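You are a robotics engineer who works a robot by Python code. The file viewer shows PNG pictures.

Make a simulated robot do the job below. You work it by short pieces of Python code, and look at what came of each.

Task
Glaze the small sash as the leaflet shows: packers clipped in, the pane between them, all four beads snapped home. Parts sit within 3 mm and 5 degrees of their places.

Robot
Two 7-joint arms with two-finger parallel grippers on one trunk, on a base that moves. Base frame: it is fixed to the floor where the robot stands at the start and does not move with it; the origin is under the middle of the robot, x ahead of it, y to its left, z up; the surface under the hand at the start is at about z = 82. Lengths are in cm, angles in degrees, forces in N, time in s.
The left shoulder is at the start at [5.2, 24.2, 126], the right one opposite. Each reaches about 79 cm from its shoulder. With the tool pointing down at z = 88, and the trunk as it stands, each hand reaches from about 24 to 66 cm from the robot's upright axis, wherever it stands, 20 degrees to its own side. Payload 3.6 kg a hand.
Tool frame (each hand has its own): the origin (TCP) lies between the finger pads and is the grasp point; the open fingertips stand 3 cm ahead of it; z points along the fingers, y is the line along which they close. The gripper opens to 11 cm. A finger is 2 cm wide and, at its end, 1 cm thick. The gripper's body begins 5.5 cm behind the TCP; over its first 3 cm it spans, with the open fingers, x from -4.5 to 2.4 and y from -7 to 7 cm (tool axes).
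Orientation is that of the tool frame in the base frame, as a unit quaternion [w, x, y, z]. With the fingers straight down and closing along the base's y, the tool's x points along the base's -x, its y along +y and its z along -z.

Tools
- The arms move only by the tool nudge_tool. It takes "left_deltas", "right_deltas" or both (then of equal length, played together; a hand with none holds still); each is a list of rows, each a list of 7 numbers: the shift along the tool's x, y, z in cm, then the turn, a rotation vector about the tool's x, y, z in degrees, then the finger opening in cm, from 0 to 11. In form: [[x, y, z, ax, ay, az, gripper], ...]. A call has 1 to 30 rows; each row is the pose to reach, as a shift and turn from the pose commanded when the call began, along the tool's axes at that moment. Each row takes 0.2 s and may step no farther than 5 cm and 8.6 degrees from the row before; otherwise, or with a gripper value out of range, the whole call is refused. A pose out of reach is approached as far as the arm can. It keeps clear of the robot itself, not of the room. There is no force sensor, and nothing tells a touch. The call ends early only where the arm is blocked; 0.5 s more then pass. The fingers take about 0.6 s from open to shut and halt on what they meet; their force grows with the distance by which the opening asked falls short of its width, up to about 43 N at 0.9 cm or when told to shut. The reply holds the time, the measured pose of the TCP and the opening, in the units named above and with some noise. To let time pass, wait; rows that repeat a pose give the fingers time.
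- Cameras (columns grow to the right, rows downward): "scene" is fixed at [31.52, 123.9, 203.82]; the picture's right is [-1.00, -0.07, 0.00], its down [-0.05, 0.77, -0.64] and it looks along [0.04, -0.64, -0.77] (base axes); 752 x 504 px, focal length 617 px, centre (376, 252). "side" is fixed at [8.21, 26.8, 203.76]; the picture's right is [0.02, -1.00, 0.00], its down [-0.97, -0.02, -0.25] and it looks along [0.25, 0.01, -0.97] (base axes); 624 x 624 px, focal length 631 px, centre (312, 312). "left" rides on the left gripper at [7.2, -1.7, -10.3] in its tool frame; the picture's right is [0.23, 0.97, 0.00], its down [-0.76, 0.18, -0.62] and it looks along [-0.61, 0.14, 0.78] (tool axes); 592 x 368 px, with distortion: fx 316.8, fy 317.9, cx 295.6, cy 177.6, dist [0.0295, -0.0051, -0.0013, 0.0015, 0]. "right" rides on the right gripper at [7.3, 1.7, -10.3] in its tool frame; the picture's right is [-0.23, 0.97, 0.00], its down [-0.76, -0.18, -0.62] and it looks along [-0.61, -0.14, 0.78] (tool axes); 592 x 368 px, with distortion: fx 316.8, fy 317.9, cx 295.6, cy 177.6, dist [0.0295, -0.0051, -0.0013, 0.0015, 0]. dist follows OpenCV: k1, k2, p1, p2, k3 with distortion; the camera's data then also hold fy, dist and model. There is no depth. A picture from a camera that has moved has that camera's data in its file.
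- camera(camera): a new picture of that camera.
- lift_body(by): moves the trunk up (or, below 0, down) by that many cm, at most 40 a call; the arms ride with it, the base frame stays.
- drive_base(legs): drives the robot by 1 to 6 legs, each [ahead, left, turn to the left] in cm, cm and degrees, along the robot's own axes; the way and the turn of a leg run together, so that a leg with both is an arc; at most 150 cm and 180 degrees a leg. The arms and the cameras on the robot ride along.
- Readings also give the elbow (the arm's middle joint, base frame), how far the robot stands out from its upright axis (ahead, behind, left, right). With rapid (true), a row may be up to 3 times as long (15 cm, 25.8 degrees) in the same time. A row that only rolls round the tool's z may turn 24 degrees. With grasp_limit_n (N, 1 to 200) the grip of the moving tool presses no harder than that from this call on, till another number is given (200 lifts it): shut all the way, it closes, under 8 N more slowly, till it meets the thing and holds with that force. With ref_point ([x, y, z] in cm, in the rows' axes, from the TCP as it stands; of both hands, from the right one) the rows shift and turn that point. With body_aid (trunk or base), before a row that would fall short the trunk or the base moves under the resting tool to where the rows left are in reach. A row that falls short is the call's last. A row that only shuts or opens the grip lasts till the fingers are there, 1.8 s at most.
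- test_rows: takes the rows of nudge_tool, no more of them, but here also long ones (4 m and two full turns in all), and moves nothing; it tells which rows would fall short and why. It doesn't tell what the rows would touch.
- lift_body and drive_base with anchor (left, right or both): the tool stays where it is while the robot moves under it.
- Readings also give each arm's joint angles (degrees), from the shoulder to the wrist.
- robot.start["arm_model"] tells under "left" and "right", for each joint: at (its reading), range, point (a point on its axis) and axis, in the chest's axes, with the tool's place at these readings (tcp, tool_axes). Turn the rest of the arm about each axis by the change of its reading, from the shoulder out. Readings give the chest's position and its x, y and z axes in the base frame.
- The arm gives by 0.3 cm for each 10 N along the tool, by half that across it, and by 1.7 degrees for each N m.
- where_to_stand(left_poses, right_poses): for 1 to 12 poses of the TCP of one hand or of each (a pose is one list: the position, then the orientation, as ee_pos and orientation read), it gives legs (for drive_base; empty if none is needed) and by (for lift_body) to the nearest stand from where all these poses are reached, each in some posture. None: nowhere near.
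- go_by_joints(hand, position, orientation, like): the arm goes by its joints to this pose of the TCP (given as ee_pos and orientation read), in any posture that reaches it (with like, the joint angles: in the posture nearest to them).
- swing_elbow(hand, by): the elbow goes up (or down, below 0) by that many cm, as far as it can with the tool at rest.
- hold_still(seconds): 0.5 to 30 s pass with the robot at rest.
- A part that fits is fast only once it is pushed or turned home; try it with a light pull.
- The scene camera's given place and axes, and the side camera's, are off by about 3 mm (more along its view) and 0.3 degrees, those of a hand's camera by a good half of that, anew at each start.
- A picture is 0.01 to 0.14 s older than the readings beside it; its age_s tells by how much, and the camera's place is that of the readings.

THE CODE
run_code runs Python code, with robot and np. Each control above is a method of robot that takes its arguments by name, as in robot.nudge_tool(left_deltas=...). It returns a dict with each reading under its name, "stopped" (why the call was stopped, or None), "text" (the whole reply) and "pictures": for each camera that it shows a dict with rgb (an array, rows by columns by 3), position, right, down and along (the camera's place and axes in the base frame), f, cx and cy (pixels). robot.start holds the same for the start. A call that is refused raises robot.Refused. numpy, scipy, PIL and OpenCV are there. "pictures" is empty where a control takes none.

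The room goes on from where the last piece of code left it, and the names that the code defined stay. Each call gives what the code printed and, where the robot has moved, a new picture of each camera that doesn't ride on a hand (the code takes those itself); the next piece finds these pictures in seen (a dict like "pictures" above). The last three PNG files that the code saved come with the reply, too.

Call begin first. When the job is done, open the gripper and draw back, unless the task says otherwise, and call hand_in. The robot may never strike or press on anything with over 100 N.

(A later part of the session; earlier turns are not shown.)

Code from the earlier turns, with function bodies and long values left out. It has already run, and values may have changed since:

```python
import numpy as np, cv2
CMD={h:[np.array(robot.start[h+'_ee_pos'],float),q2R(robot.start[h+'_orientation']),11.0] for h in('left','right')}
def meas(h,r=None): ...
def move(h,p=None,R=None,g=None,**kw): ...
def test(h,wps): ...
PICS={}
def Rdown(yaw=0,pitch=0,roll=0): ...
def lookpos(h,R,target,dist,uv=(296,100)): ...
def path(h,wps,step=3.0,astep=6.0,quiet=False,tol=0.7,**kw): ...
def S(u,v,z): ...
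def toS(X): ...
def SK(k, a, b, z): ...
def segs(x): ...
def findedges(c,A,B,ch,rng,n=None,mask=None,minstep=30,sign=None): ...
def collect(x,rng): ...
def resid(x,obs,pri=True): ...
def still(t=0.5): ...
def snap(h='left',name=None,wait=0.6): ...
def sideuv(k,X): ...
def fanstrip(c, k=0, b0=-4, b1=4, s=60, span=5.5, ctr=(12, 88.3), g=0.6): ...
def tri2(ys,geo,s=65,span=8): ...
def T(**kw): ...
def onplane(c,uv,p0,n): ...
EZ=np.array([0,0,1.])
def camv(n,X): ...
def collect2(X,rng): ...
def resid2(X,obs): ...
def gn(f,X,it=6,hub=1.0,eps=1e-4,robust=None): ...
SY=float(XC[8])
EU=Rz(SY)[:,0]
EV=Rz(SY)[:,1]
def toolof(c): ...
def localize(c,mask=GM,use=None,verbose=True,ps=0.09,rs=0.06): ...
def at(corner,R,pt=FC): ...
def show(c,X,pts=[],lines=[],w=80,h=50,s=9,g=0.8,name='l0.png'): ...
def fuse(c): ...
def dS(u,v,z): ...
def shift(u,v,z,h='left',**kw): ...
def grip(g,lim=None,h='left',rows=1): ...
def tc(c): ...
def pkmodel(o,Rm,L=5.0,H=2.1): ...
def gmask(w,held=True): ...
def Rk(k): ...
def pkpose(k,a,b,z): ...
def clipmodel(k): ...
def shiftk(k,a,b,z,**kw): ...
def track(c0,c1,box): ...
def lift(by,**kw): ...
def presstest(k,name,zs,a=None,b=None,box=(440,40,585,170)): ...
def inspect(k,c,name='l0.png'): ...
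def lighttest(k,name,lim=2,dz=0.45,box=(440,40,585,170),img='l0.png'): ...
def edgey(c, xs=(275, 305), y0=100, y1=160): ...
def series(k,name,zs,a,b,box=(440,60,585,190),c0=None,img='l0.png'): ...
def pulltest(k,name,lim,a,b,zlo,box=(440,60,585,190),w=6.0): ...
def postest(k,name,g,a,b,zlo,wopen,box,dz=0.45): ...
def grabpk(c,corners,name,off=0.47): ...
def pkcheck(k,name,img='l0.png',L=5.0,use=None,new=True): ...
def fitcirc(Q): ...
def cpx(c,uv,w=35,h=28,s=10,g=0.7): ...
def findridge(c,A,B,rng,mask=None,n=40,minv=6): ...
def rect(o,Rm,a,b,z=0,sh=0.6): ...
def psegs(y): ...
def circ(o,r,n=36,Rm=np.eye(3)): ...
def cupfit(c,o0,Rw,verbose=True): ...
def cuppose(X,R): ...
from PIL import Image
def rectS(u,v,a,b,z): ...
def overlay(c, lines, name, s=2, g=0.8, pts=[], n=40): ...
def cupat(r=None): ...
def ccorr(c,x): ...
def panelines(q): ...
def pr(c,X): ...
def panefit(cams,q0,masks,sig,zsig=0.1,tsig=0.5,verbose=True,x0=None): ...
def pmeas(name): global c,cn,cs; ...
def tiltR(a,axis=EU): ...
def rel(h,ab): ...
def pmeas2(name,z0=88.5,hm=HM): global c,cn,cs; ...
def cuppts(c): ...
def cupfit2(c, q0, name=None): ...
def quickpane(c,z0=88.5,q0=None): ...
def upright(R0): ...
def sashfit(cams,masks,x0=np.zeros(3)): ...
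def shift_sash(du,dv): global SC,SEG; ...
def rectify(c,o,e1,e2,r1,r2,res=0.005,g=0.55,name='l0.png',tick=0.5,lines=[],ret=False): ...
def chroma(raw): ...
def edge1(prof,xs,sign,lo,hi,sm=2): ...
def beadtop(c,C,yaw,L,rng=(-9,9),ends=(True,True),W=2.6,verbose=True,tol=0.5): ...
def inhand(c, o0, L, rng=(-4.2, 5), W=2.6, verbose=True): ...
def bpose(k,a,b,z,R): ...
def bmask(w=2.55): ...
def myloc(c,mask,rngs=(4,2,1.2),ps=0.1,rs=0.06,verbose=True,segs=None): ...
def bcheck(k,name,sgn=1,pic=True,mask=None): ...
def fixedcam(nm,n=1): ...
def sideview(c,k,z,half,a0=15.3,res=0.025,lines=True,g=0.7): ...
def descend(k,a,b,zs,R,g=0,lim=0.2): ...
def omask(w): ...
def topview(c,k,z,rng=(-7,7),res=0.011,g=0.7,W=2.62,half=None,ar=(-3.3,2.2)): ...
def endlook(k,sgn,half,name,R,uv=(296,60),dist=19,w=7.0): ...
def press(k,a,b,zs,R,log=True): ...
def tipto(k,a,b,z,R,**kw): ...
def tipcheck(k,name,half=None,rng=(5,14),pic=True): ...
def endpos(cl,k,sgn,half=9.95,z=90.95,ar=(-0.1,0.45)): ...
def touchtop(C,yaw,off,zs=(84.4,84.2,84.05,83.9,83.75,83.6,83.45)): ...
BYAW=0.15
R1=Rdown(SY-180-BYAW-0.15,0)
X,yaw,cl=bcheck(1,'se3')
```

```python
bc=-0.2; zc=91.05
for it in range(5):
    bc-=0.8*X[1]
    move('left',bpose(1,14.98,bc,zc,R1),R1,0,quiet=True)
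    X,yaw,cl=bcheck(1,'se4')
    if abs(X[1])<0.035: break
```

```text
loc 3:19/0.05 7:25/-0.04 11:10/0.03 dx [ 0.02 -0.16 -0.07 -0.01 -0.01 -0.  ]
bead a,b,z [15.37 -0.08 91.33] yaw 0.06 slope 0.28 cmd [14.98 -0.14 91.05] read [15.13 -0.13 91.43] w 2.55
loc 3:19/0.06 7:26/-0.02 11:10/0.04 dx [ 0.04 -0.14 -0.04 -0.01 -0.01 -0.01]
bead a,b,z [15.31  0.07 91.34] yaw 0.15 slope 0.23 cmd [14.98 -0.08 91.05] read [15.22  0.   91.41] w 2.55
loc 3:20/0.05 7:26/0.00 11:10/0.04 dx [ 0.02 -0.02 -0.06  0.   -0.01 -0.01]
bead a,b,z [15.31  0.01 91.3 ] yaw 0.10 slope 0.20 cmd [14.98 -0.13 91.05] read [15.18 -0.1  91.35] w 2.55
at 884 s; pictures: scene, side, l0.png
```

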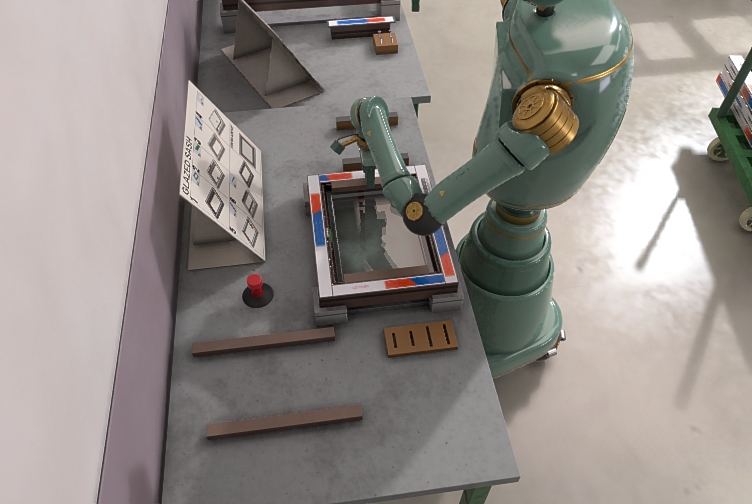

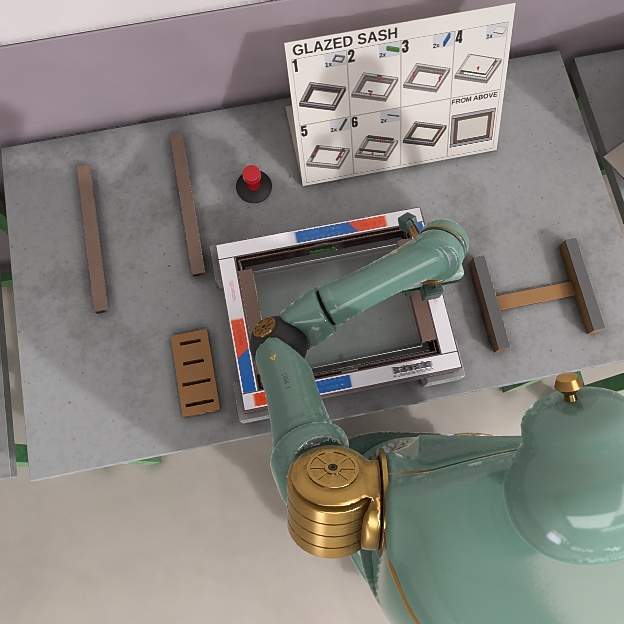

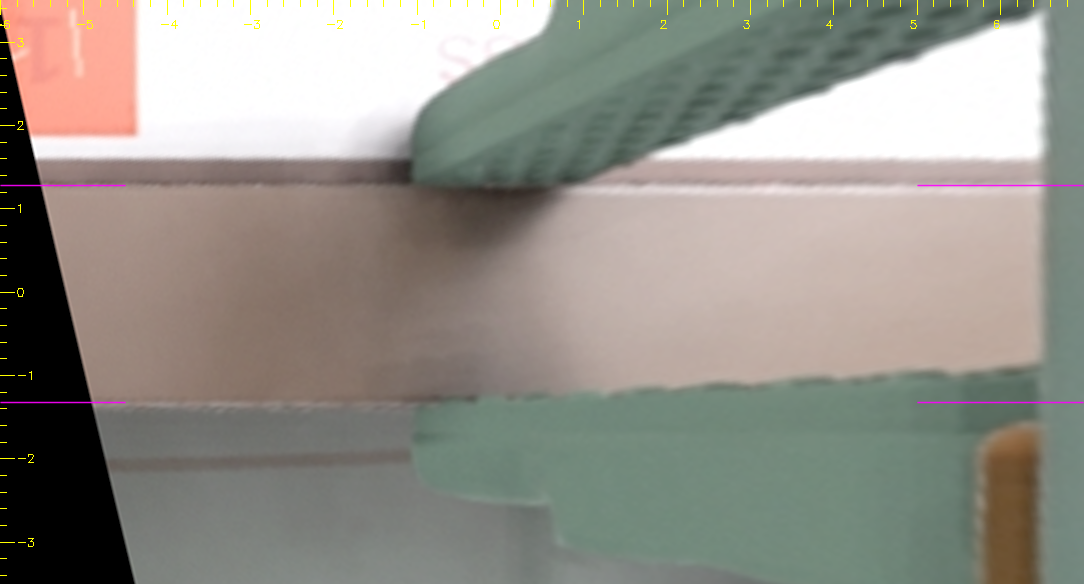

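```python
grip(3.4); grip(5.0)
move('left',CMD['left'][0]+EZ*1.2,R1,5.0,step=0.5,quiet=True)
c=snap('left','se5')
cl=myloc(fuse(c),omask(5.0))
Image.fromarray(topview(cl,1,90.95)).save('l1.png')
move('left',CMD['left'][0]+EZ*3,R1,7.0,quiet=True)
Rl=Rdown(SY-180,-15)
c1,i1=endlook(1,-1,9.95,'se6',Rl)
c2,i2=endlook(1,1,9.95,'se7',Rl,uv=(296,90))
print(endpos(c1,1,-1,ar=(-1.6,0.3)),endpos(c2,1,1,ar=(-1.6,0.3)))
print('first bead',endpos(myloc(fuse(PICS['sb6']),omask(7.0)),3,-1,ar=(-1.6,0.3)),endpos(myloc(fuse(PICS['sb7']),omask(7.0)),3,1,ar=(-1.6,0.3)))
Image.fromarray(np.hstack([i2,i1])).save('l0.png')
```

```text
width 3.44 None
width 5.06 None
loc 3:56/0.03 7:22/-0.05 11:10/-0.00 dx [-0.   -0.09 -0.08 -0.    0.    0.02]
loc 1:43/0.04 3:25/-0.00 5:41/-0.03 7:34/0.01 dx [ 0.   -0.16 -0.05 -0.03 -0.01 -0.01]
loc 0:20/0.05 3:50/0.09 7:50/-0.08 11:10/0.53 12:10/0.00 dx [ 0.06 -0.01  0.    0.01 -0.   -0.03]
10.04660442725771 9.976453572308118
loc 0:45/0.05 2:26/-0.03 4:42/-0.07 6:30/0.03 dx [ 0.   -0.03 -0.12  0.01  0.01 -0.04]
loc 1:20/0.05 2:49/0.06 6:34/-0.11 14:10/-0.14 dx [-0.09  0.03 -0.03 -0.   -0.    0.03]
first bead 9.9907345171433 10.042079821565567
at 893 s; pictures: scene, side, l1.png, l0.png
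```

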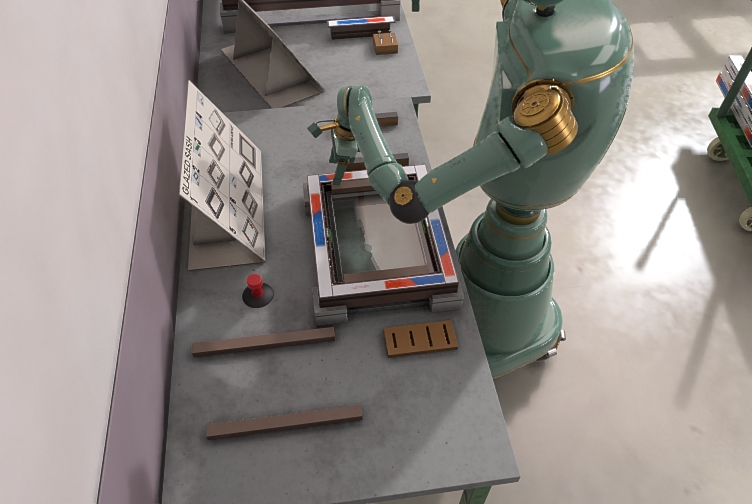

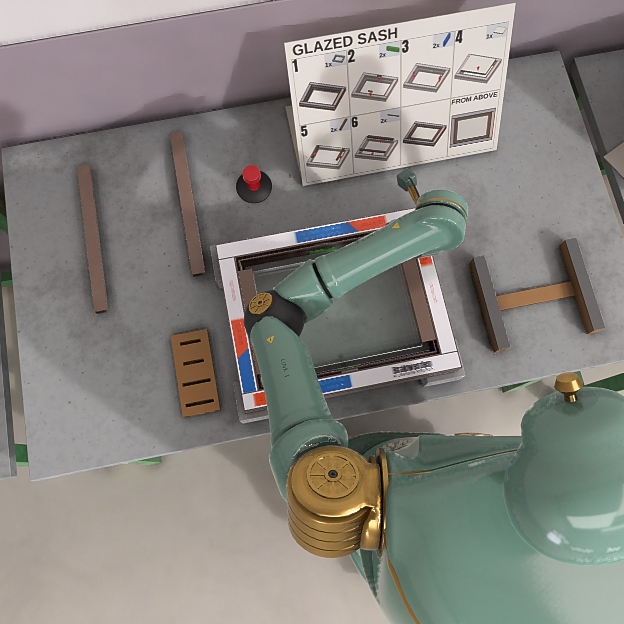

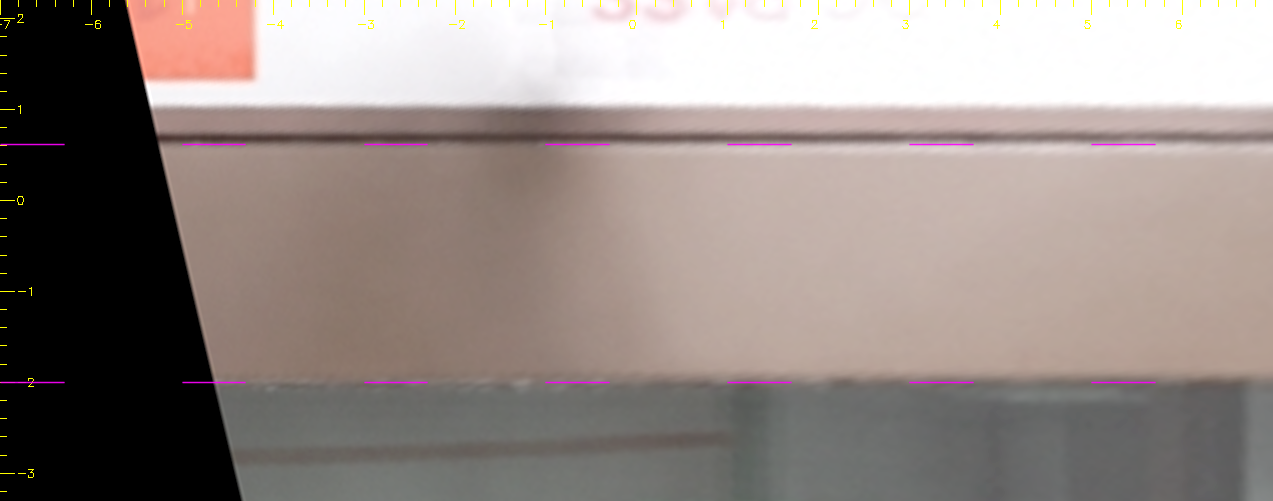

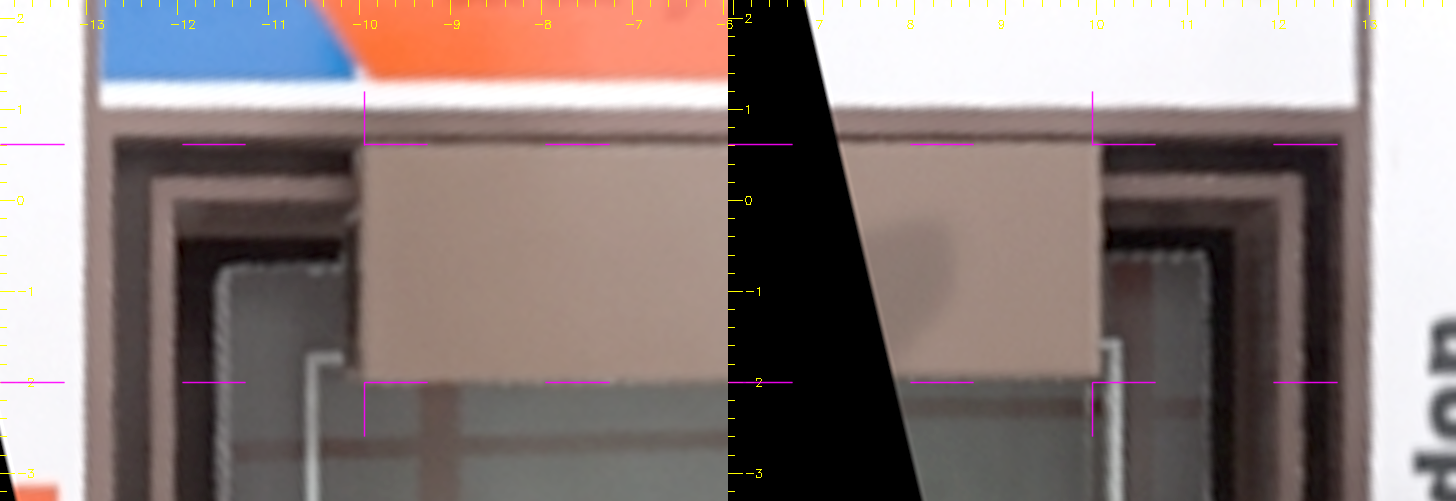

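```python
R1=Rdown(SY-180,0)
path('left',[(SK(1,15.1,0,98),R1,7.0)],step=2,astep=5,quiet=True)
grip(0,200)
path('left',[(SK(1,15.05,-0.1,95.0),R1,0)],step=1,quiet=True)
zz=press(1,15.05,-0.1,[91.2,90.9,90.7,90.4,90.1,89.8,89.5],R1)
cl=tipcheck(1,'se8')
press(1,15.05,-0.1,[90.6,91.4,92.3],R1,log=False)
tipto(1,14.45,11.25,92.3,R1,step=2)
tipto(1,14.45,11.25,91.2,R1,step=0.5)
cl=tipcheck(1,'sf0')
Image.fromarray(cl['rgb']).save('c0.png')
Image.fromarray(topview(cl,1,90.95,rng=(-15,-6),half=9.95,ar=(-4,2.2))).save('l0.png')
```

```text
width 0.0 None
cmd 91.20 [15.29  0.   91.44] ~8 N None
cmd 90.90 [15.37 -0.02 91.26] ~12 N None
cmd 90.70 [15.27 -0.09 90.95] ~8 N None
cmd 90.40 [15.2  -0.01 90.89] ~16 N None
cmd 90.10 [15.22 -0.01 90.88] ~26 N None
cmd 89.80 [15.22 -0.01 90.88] ~36 N None
cmd 89.50 [15.22 -0.02 90.88] ~46 N None
se8 tip [15.36  0.   90.88] read [15.22 -0.02 90.88] cmd [15.05 -0.1  89.5 ]
sf0 tip [14.89 11.43 91.44] read [14.78 11.33 91.62] cmd [14.45 11.25 91.2 ]
at 908 s; pictures: scene, side, c0.png, l0.png
```

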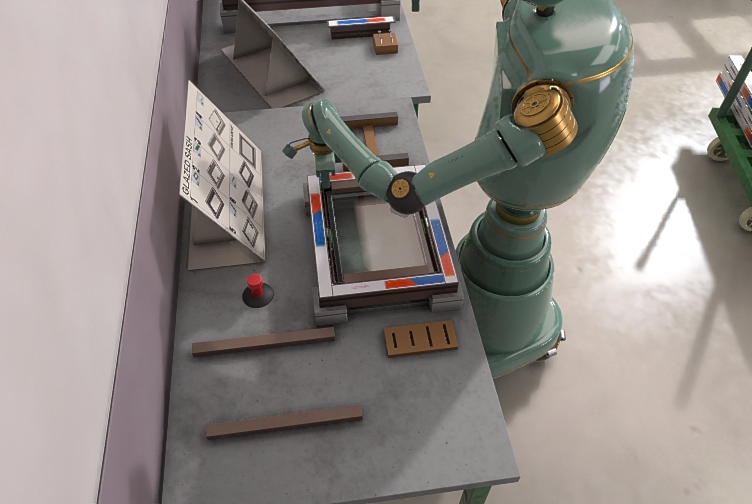

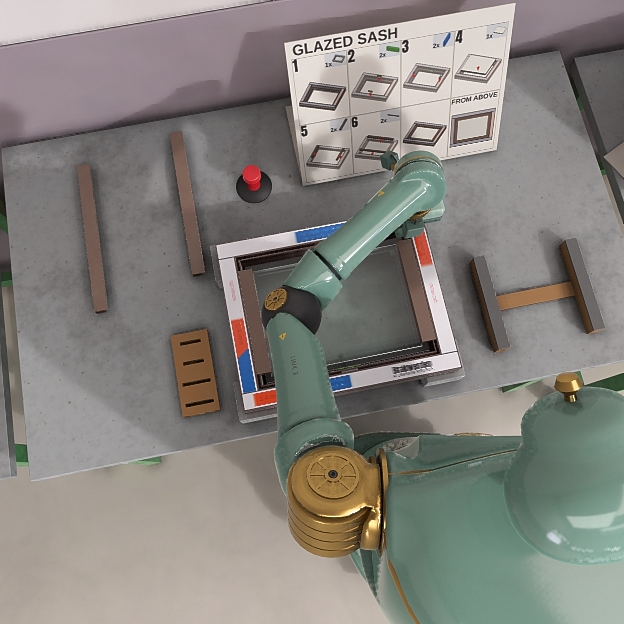

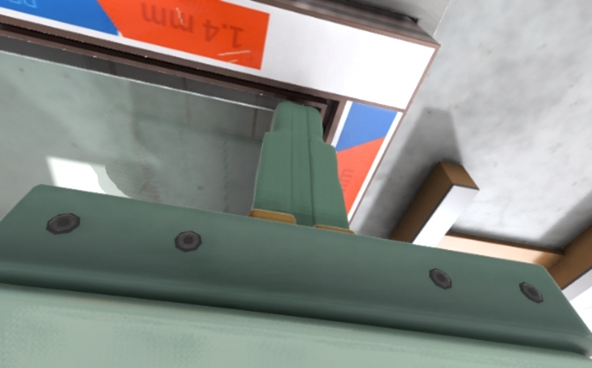

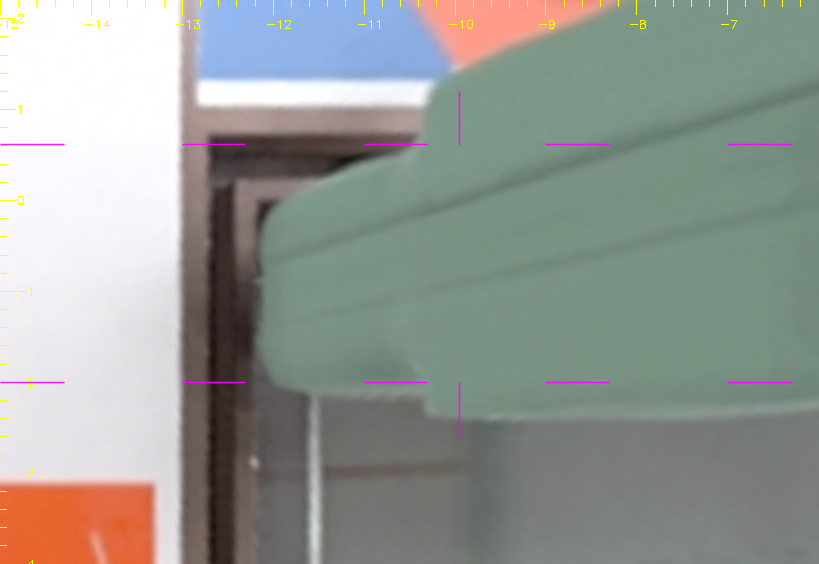

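```python
tipto(1,14.45,11.25,92.6,R1,step=0.7)
tipto(1,14.45,-11.4,92.6,R1,step=2)
tipto(1,14.45,-11.4,91.1,R1,step=0.5)
cl=tipcheck(1,'sf1'); print('   end %.3f'%endpos(cl,1,-1))
Image.fromarray(topview(cl,1,90.95,rng=(5,14),half=9.95,ar=(-4,2.2))).save('l0.png')
```

```text
sf1 tip [ 14.9  -11.15  91.44] read [ 14.68 -11.15  91.48] cmd [ 14.45 -11.4   91.1 ]
   end 9.977
at 913 s; pictures: scene, side, l0.png
```

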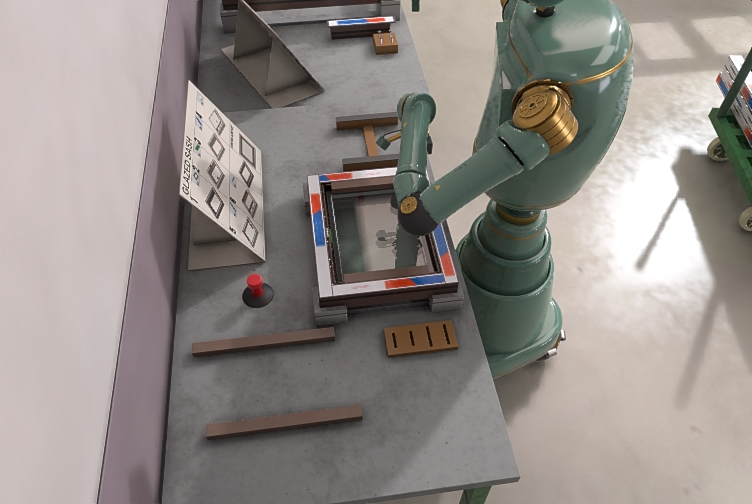

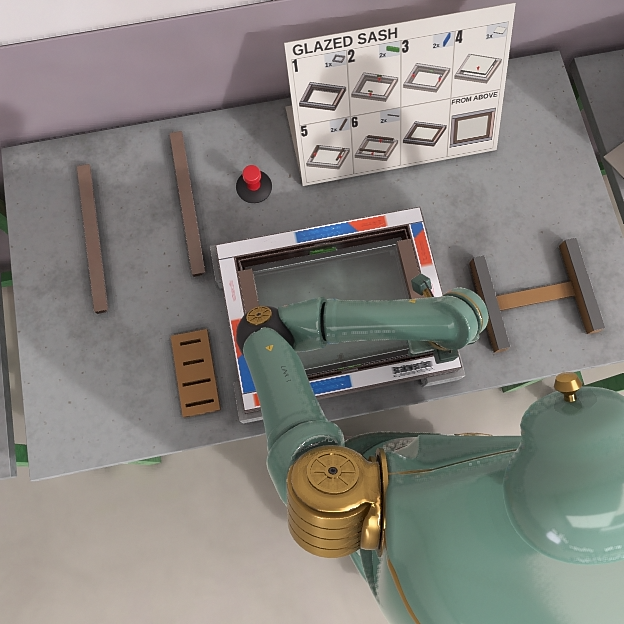

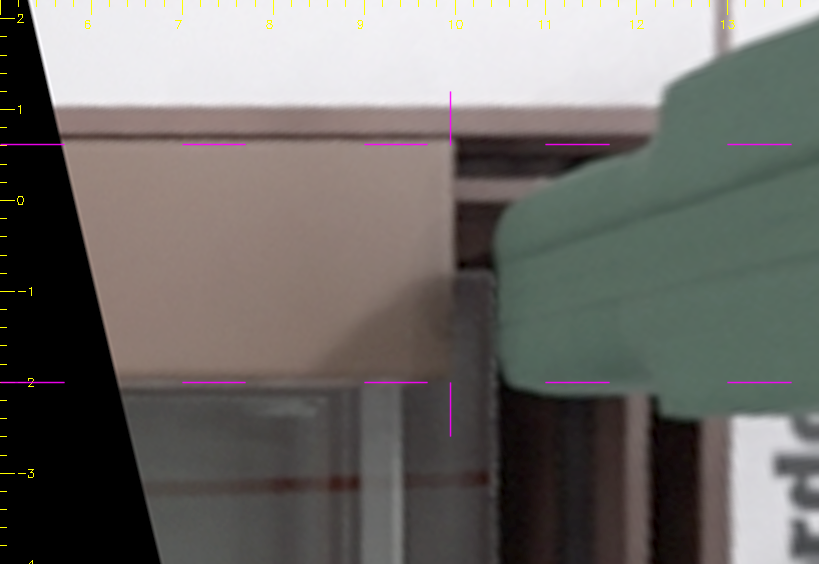

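```python
tipto(1,14.3,-11.5,90.7,R1,step=0.3); tipto(1,14.3,-11.5,90.38,R1,step=0.3)
ims=[]
for i,b in enumerate([-11.4,-11.25,-11.15,-11.05,-10.95]):
    tipto(1,14.3,b,90.36,R1,step=0.1)
    cl=tipcheck(1,'sf%d'%(i+2)); e=endpos(cl,1,-1,ar=(0.1,0.5)); print('   end %.3f'%e)
    ims.append(topview(cl,1,90.95,rng=(8.8,12.0),half=9.95,ar=(-3,1.6)))
    if e<9.9: break
Image.fromarray(np.hstack(ims)).save('l0.png')
```

```text
sf2 tip [ 14.59 -11.31  90.64] read [ 14.45 -11.24  90.62] cmd [ 14.3  -11.4   90.36]
   end 9.984
sf3 tip [ 14.58 -11.18  90.64] read [ 14.48 -11.22  90.65] cmd [ 14.3  -11.25  90.36]
   end 9.994
sf4 tip [ 14.57 -11.18  90.64] read [ 14.48 -11.22  90.64] cmd [ 14.3  -11.15  90.36]
   end 9.995
sf5 tip [ 14.53 -11.06  90.62] read [ 14.38 -11.02  90.53] cmd [ 14.3  -11.05  90.36]
   end 9.995
sf6 tip [ 14.54 -10.98  90.6 ] read [ 14.44 -10.94  90.64] cmd [ 14.3  -10.95  90.36]
   end 10.003
at 919 s; pictures: scene, side, l0.png
```

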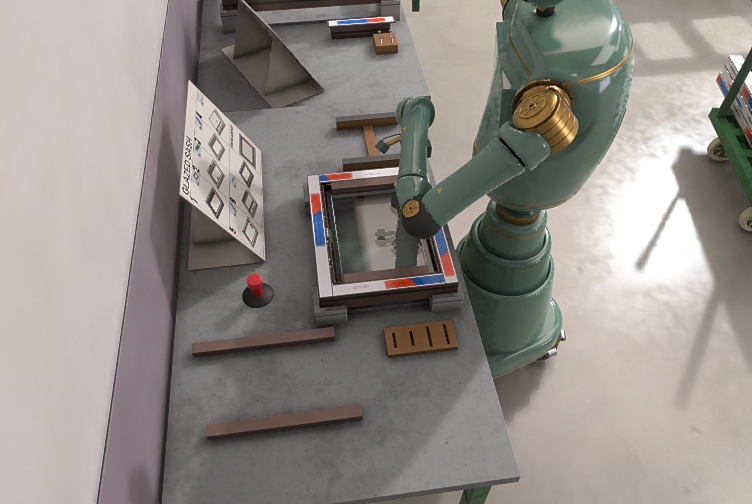

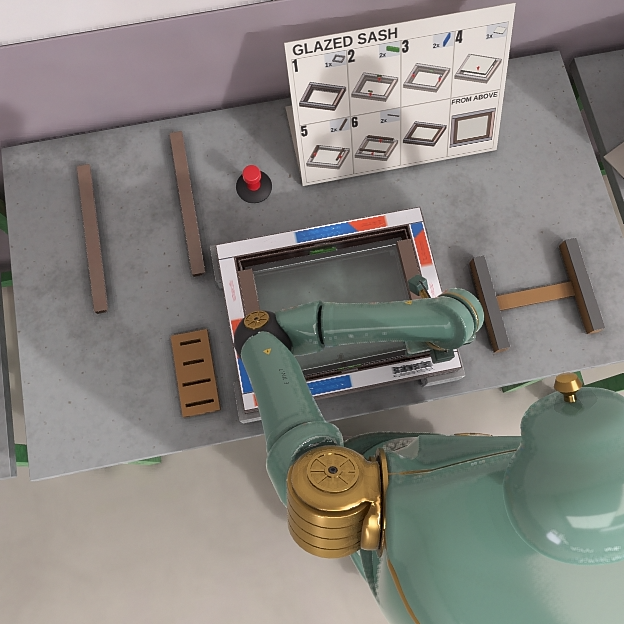

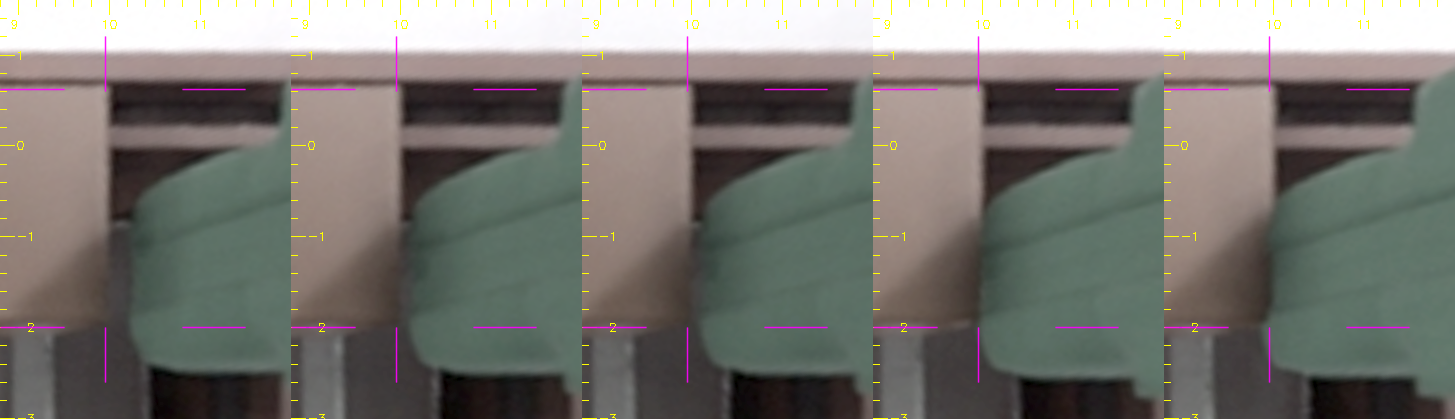

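```python
for i,b in enumerate([-10.85,-10.77,-10.7]):
    tipto(1,14.3,b,90.42,R1,step=0.1)
    cl=tipcheck(1,'sf%d'%(i+7)); e=endpos(cl,1,-1,ar=(0.1,0.5)); print('   end %.3f'%e)
    if e<9.9: break
tipto(1,14.3,-11.3,90.5,R1,step=0.2); tipto(1,14.3,-11.3,92.3,R1,step=0.5)
cl=tipcheck(1,'sf10'); print('   end %.3f'%endpos(cl,1,-1,ar=(-1.6,0.3)))
tipto(1,15.05,-0.1,92.3,R1,step=2)
zz=press(1,15.05,-0.1,[91.0,90.4,89.8,89.3],R1)
press(1,15.05,-0.1,[90.6,91.4,94],R1,log=False)
```

```text
sf7 tip [ 14.55 -10.95  90.66] read [ 14.45 -10.93  90.68] cmd [ 14.3  -10.85  90.42]
   end 9.989
sf8 tip [ 14.56 -10.95  90.66] read [ 14.45 -10.93  90.68] cmd [ 14.3  -10.77  90.42]
   end 9.989
sf9 tip [ 14.6  -10.85  90.59] read [ 14.48 -10.93  90.66] cmd [ 14.3  -10.7   90.42]
   end 9.865
sf10 tip [ 14.57 -11.01  92.57] read [ 14.54 -11.12  92.68] cmd [ 14.3 -11.3  92.3]
   end 9.860
cmd 91.00 [15.11 -0.09 91.39] ~13 N None
cmd 90.40 [15.2   0.06 90.86] ~15 N None
cmd 89.80 [15.21  0.07 90.86] ~35 N None
cmd 89.30 [15.2   0.07 90.86] ~52 N None
at 932 s; pictures: scene, side
```

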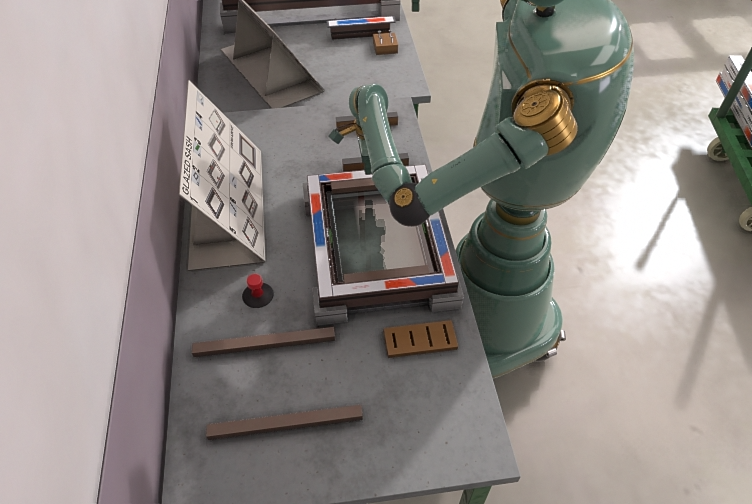

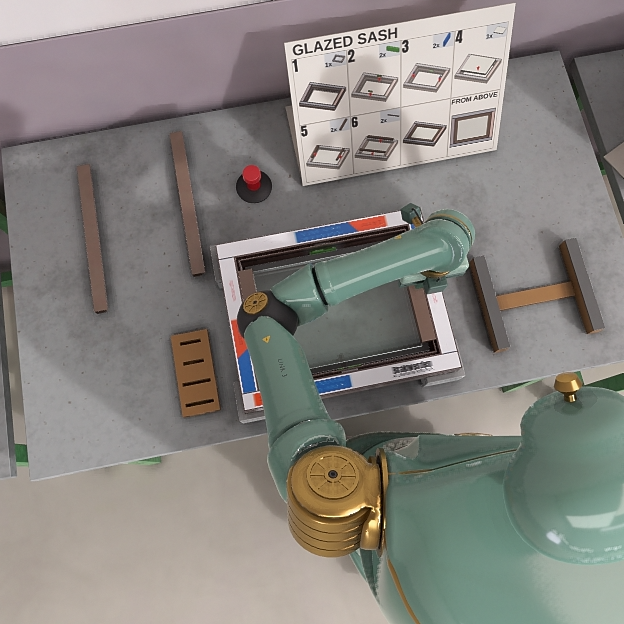

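```python
ims=[]
for nm in ['sf8','sf9','sf10']:
    cl=myloc(fuse(PICS[nm]),omask(0.0))
    ims.append(topview(cl,1,90.95,rng=(8.8,14),half=9.95,ar=(-3,2.6)))
Image.fromarray(np.hstack(ims)).save('l1.png')
print(track(PICS['sf8'],PICS['sf9'],(40,100,200,170)))
grip(7.0)
Rl=Rdown(SY-180,-15)
c1,i1=endlook(1,-1,9.95,'sg0',Rl)
c2,i2=endlook(1,1,9.95,'sg1',Rl,uv=(296,80))
print(endpos(c1,1,-1,ar=(-1.6,0.3)),endpos(c2,1,1,ar=(-1.6,0.3)))
Image.fromarray(np.hstack([i2,i1])).save('l0.png')
```

```text
loc 1:36/-0.01 3:23/0.06 5:25/0.01 7:34/-0.02 dx [-0.01 -0.14 -0.01 -0.01  0.01  0.  ]
loc 3:23/0.04 5:23/-0.00 7:35/-0.02 dx [ 0.04 -0.13 -0.02 -0.01 -0.01 -0.  ]
loc 3:25/0.05 5:27/0.01 7:37/-0.01 dx [ 0.03 -0.03 -0.06  0.    0.01  0.04]
[-0.43  0.01]
width 6.99 None
loc 1:42/0.03 3:26/0.01 5:42/-0.02 7:35/-0.01 dx [-0.07 -0.08 -0.04 -0.02  0.   -0.04]
loc 0:15/0.07 3:52/0.09 7:50/-0.08 11:10/0.81 12:10/-0.04 dx [ 0.15 -0.04 -0.05  0.   -0.    0.04]
10.018758349311065 10.000417304912986
at 939 s; pictures: scene, side, l1.png, l0.png
```

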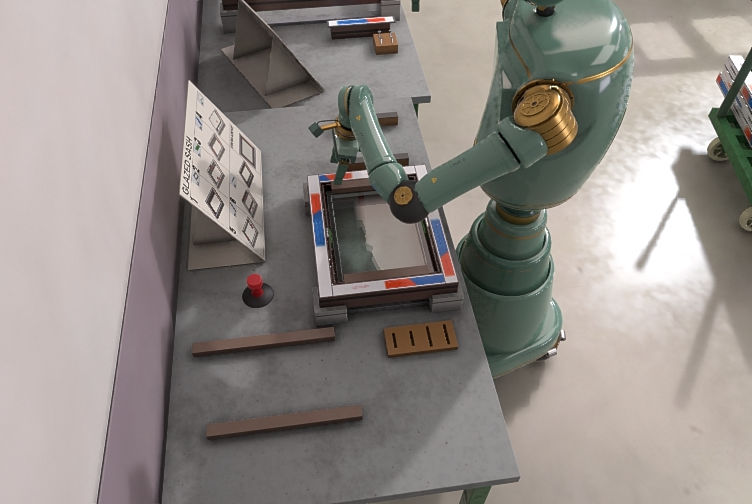

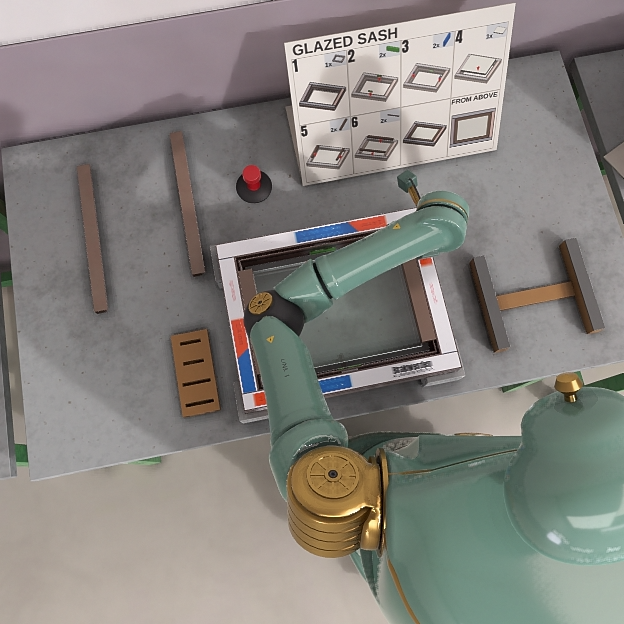

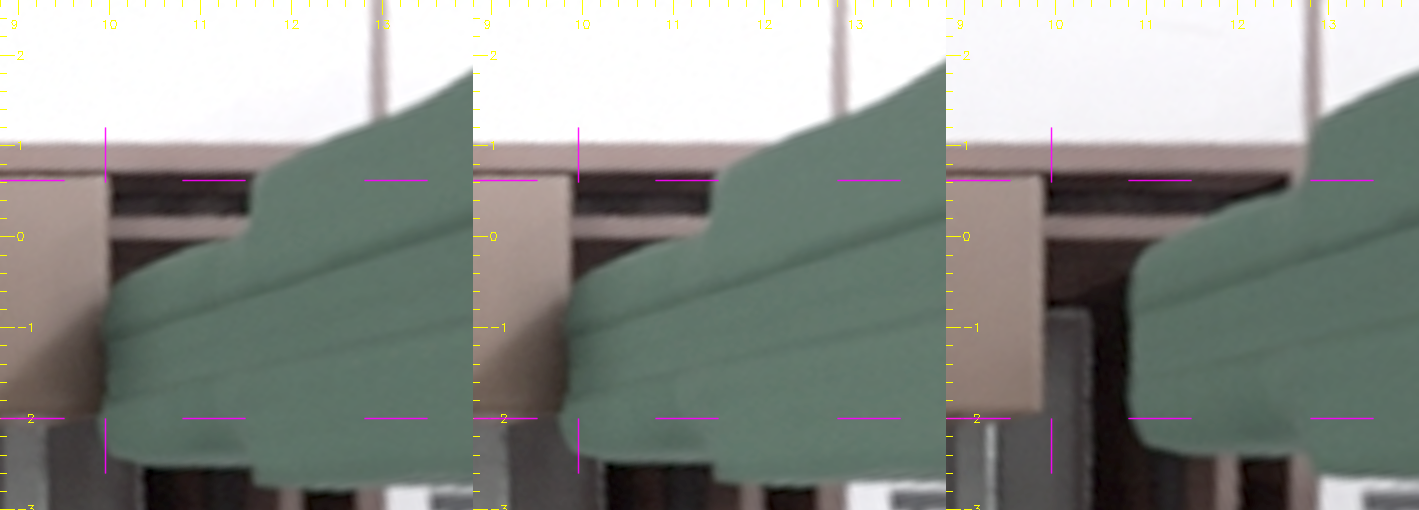

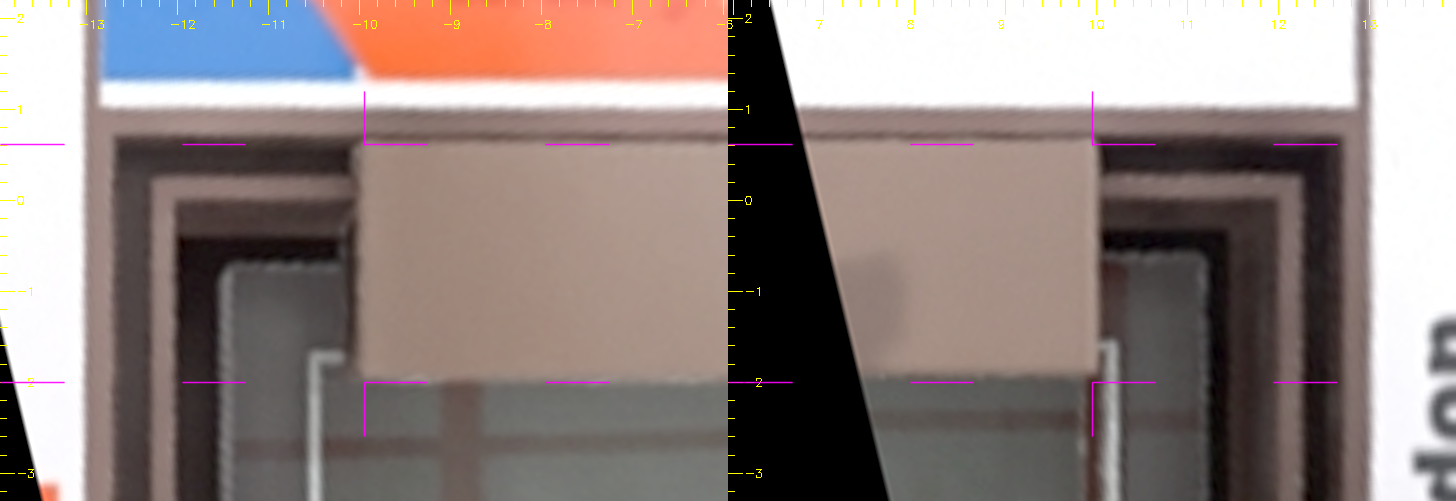

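```python
path('left',[(S(2,-10,106),Rdown(SY-170,0),5.0),(S(4,8,110),Rdown(SY-90,0),5.0)],step=2.5,astep=6,quiet=True)
path('left',[(S(8,25,112),Rdown(SY,10),5.0)],step=2.5,astep=6)
lift(-8)
EL2=S(9.6,44.8,84.0)
for pit,s in [(10,7),(15,9),(20,11),(25,14)]:
    R=Rdown(SY,pit)
    p=EL2+EU*s+EZ*(-0.3)-R@np.array([0,0,2.0])
    print(pit,s,'low tip',(p+R@np.array([1,0,3.06]))[2]); test('left',[(p+EZ*10-EU*4,R,5.0),(p,R,5.0),(p-EU*25,R,5.0)])
```

```text
left pos [ 40.9   48.55 112.13] err [-0.09 -0.07  0.13] rot err [-0.07 -0.05  0.2 ] w 4.99 j [87.7, 86.3, -73.3, 106.7, 122.6, -110.2, 68.3] stop None
None [-29.5, 46.8] [ 0.12  0.08 -7.84]
10 7 low tip 82.48245560414013
every row is in reach
15 9 low tip 82.41729957903107
every row is in reach
20 11 low tip 82.36190567864126
every row is in reach
25 14 low tip 82.31669548400046
every row is in reach
at 948 s; pictures: scene, side
```

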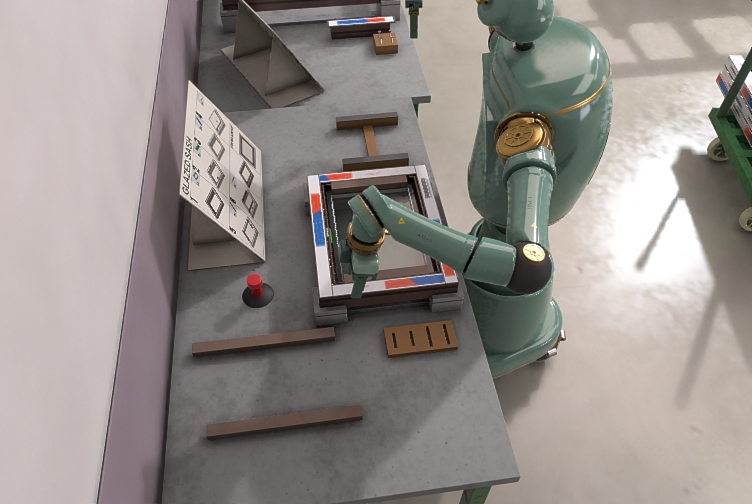

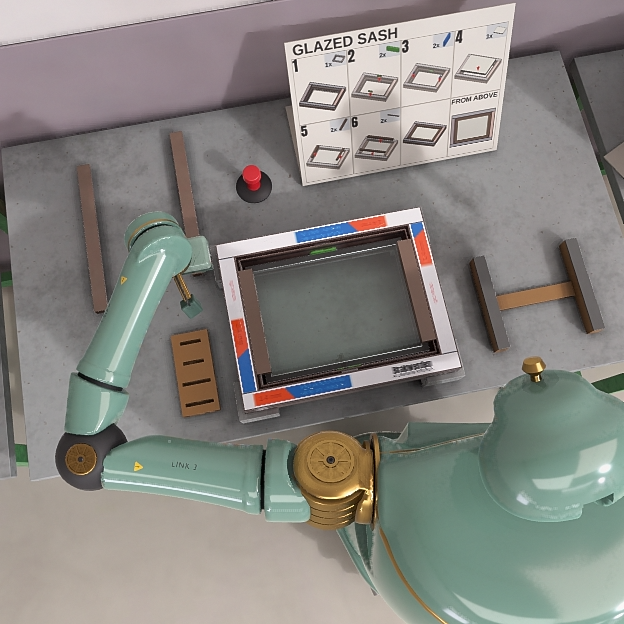

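```python
R=Rdown(SY,30); p=lookpos('left',R,S(9.6,44.8,83.0),16.5,(296,65))
path('left',[(p+EZ*8,R,7.0)],step=2,astep=4)
path('left',[(p,R,7.0)],step=1.5)
c=fuse(snap('left','la0'))
Image.fromarray(c['rgb']).save('c0.png')
rectify(c,S(9.6,44.8,82),EV,EZ,(-2.2,2.2),(-0.6,2.8),res=0.004)
```

```text
left pos [37.24 68.46 96.37] err [-0.12 -0.08 -0.2 ] rot err [ 0.07 -0.08  0.14] w 6.98 j [72.5, 105.9, -81.8, 88.5, 114.7, -50.2, 5.7] stop None
left pos [37.54 68.56 88.49] err [ 0.18  0.02 -0.08] rot err [ 0.07 -0.08  0.14] w 6.98 j [68.9, 100.0, -91.7, 83.7, 114.5, -34.6, -2.0] stop None
at 953 s; pictures: scene, side, c0.png, l0.png
```

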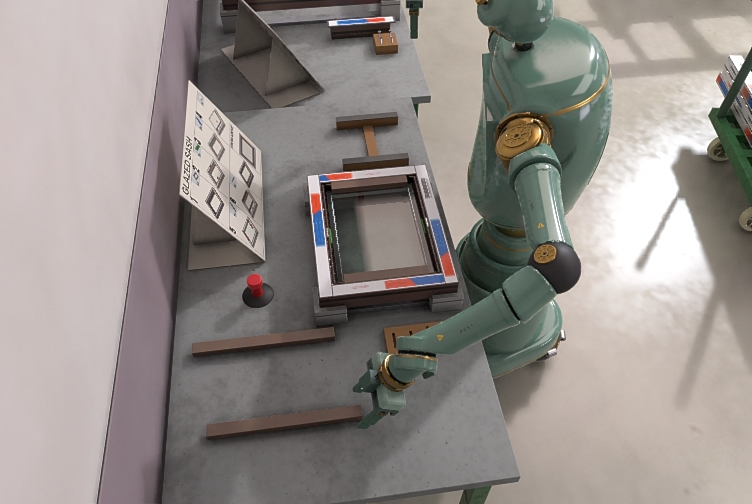

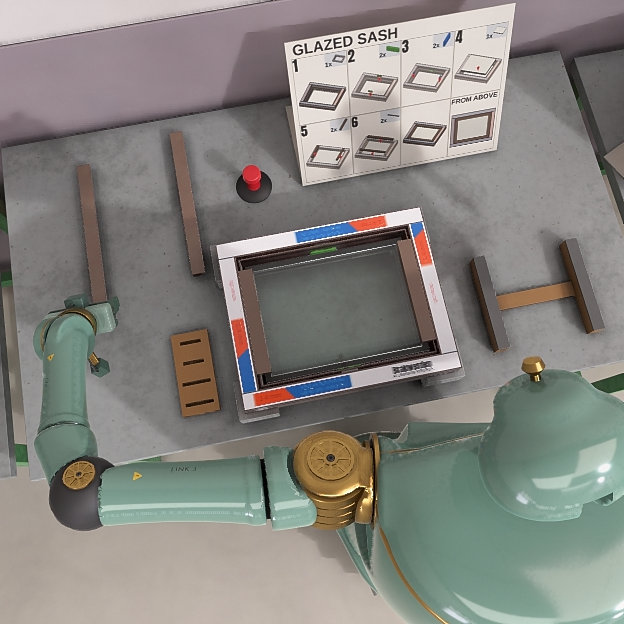

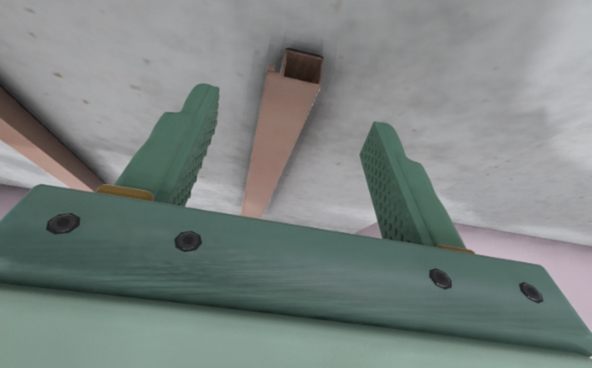

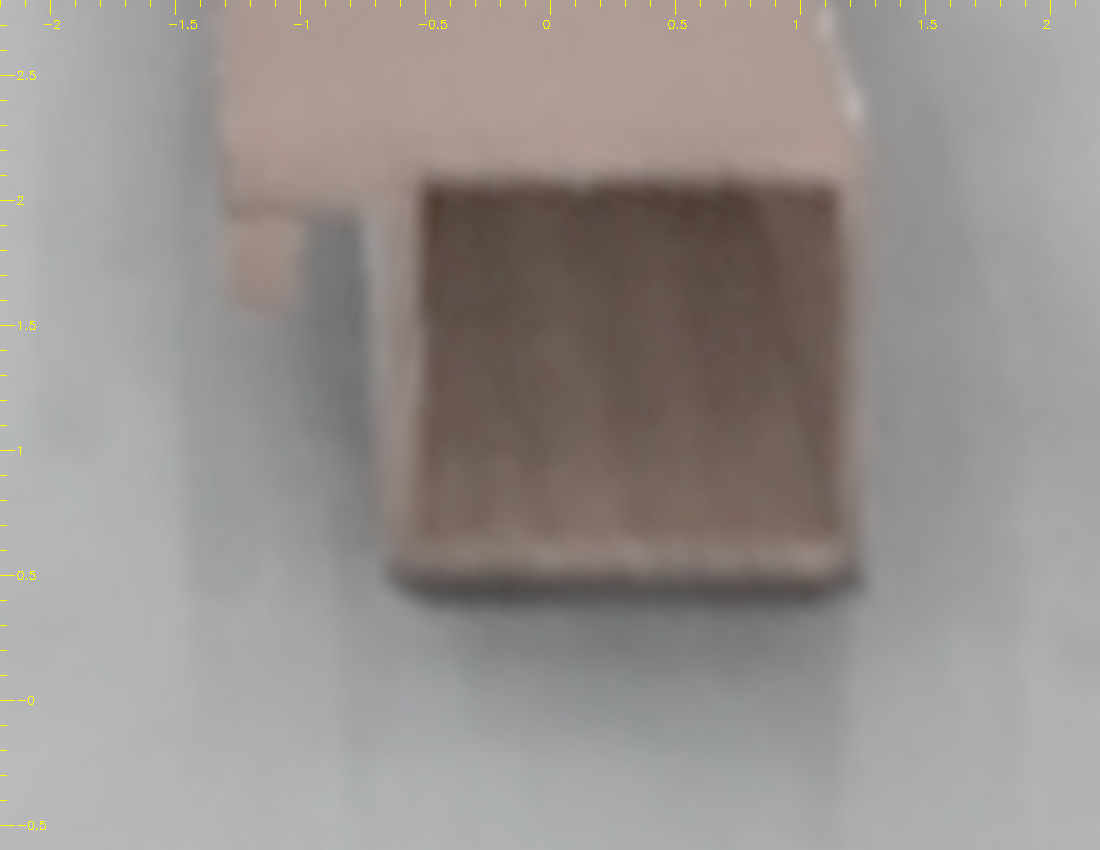

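```python
R=Rdown(SY,20)
pg=EL2+EU*11+EZ*(-0.2)-R@np.array([0,0,2.0])
path('left',[(pg+EZ*4.5,R,5.0)],step=1.5,astep=3)
c=fuse(snap('left','la1'))
o,_,_=beadtop(c,S(25.6,44.8,84),SY,31.9,rng=(-6,0),ends=(False,False))
off=(o['lo']+o['hi'])/2; print(off)
assert abs(off)<0.4
path('left',[(pg+EV*off*0.5,R,5.0)],step=0.8)
grip(0,200)
path('left',[(pg+EZ*1.2,R,0)],step=0.5)
c=snap('left','la2')
path('left',[(pg+EZ*1.5-EU*24,R,0)],step=1.5)
ps=pg-EU*24
for dz in [0.6,0.25,0.0]:
    move('left',ps+EZ*dz,R,0,quiet=True,step=0.5); e=meas('left')[0]-CMD['left'][0]; print(dz,e)
grip(3.4); grip(5.0)
path('left',[(ps+EZ*4,R,5.0),(ps+EZ*12,Rdown(SY,10),5.0)],step=1.5)
lift(8.3)
```

```text
left pos [48.41 70.64 90.11] err [ 0.06  0.11 -0.07] rot err [-0.02 -0.04  0.23] w 4.96 j [77.0, 73.2, -80.1, 45.5, 118.8, -68.8, 0.5] stop None
{'lo': -1.335, 'hi': 1.306, 'w': 2.641, 'yaw1': -0.152, 'yaw2': -0.064}
-0.014412359225329907
left pos [48.34 70.58 85.64] err [-0.01  0.06 -0.04] rot err [ 0.01 -0.17  0.13] w 4.96 j [73.9, 69.2, -85.7, 39.3, 124.3, -61.3, -6.6] stop None
width 2.56 None
left pos [48.43 70.67 86.86] err [ 0.08  0.14 -0.02] rot err [-0.1  -0.17  0.09] w 2.56 j [75.8, 70.5, -85.5, 41.3, 122.9, -63.3, -4.4] stop None
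left pos [24.91 65.14 86.91] err [-0.01 -0.21 -0.27] rot err [-0.1  -0.17  0.09] w 2.56 j [66.8, 114.6, -99.7, 100.1, 111.3, -34.6, -0.5] stop None
0.6 [ 0.12 -0.28 -0.25]
0.25 [ 0.02 -0.21 -0.22]
0.0 [-0.01 -0.31 -0.07]
width 3.35 None
width 5.04 None
left pos [24.63 65.14 97.4 ] err [-0.29 -0.21 -0.28] rot err [-0.02 -0.51  0.2 ] w 5.04 j [59.3, 120.8, -76.4, 101.2, 125.6, -65.4, 9.1] stop None
None [-37.8, 38.5] [0.2  0.18 8.39]
at 971 s; pictures: scene, side
```

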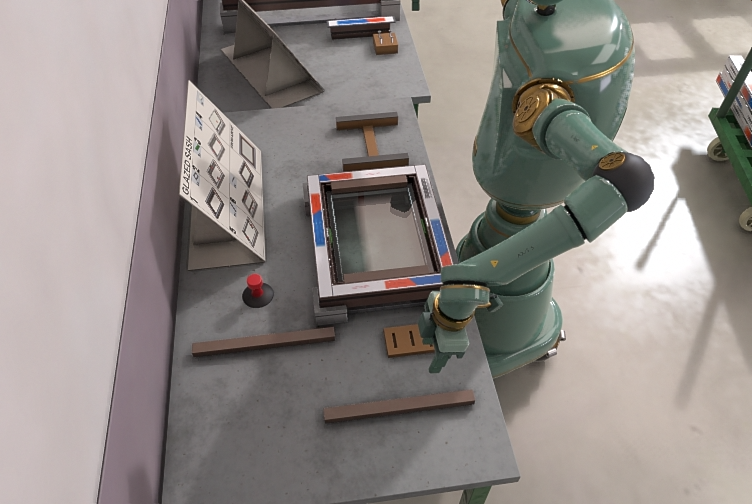

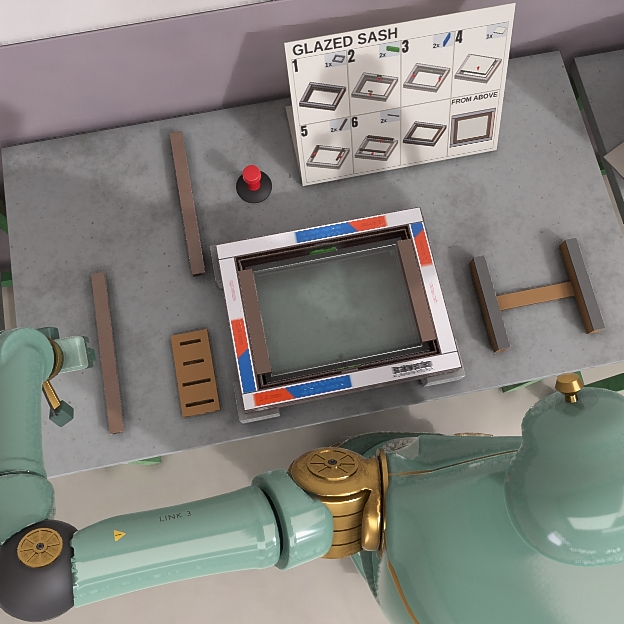

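```python
Cs=S(1.8,44.55,84.0); Ys=SY
R=Rdown(Ys-102,0); p=lookpos('left',R,Cs,26,(296,48)); print(toS(p))
path('left',[(p+EZ*3,Rdown(SY-50,0),11.0),(p,R,11.0)],step=2,astep=6)
c=fuse(snap('left','la3'))
o5,ds,ns=beadtop(c,Cs,Ys,31.9,rng=(-15,15))
Ysb=Ys+o5['yaw1']; Csb=Cs+ds*(o5['e0']+o5['e1'])/2+ns*(o5['lo']+1.32)
o5,dsb,nsb=beadtop(c,Csb,Ysb,31.9,rng=(-15,15))
rectify(c,Csb*[1,1,0]+[0,0,82],dsb,nsb,(-11.5,11.5),(-7,5),res=0.016,name='l0.png',tick=1,g=1.5)
rectify(c,Csb,dsb,nsb,(-17.5,17.5),(-3,3),res=0.025,name='l1.png',tick=1,g=0.8)
Image.fromarray(c['rgb']).save('c0.png')
print(toS(Csb),Ysb-SY)
```

```text
[ 1.75 44.39 98.59]
left pos [30.66 66.16 98.67] err [-0.04 -0.05  0.08] rot err [ 0.16  0.65 -0.15] w 10.97 j [40.3, 95.9, -58.5, 79.3, 122.6, -81.6, -83.1] stop None
{'lo': -1.216, 'hi': 1.767, 'w': 2.983, 'yaw1': -0.092, 'yaw2': -0.134, 'e0': -16.138, 'e1': 15.688}
{'lo': -1.319, 'hi': 1.664, 'w': 2.984, 'yaw1': 0.001, 'yaw2': -0.045, 'e0': -15.913, 'e1': 15.911}
[ 1.57 44.65 84.  ] -0.09225783942062549
at 976 s; pictures: scene, side, l0.png, l1.png, c0.png
```

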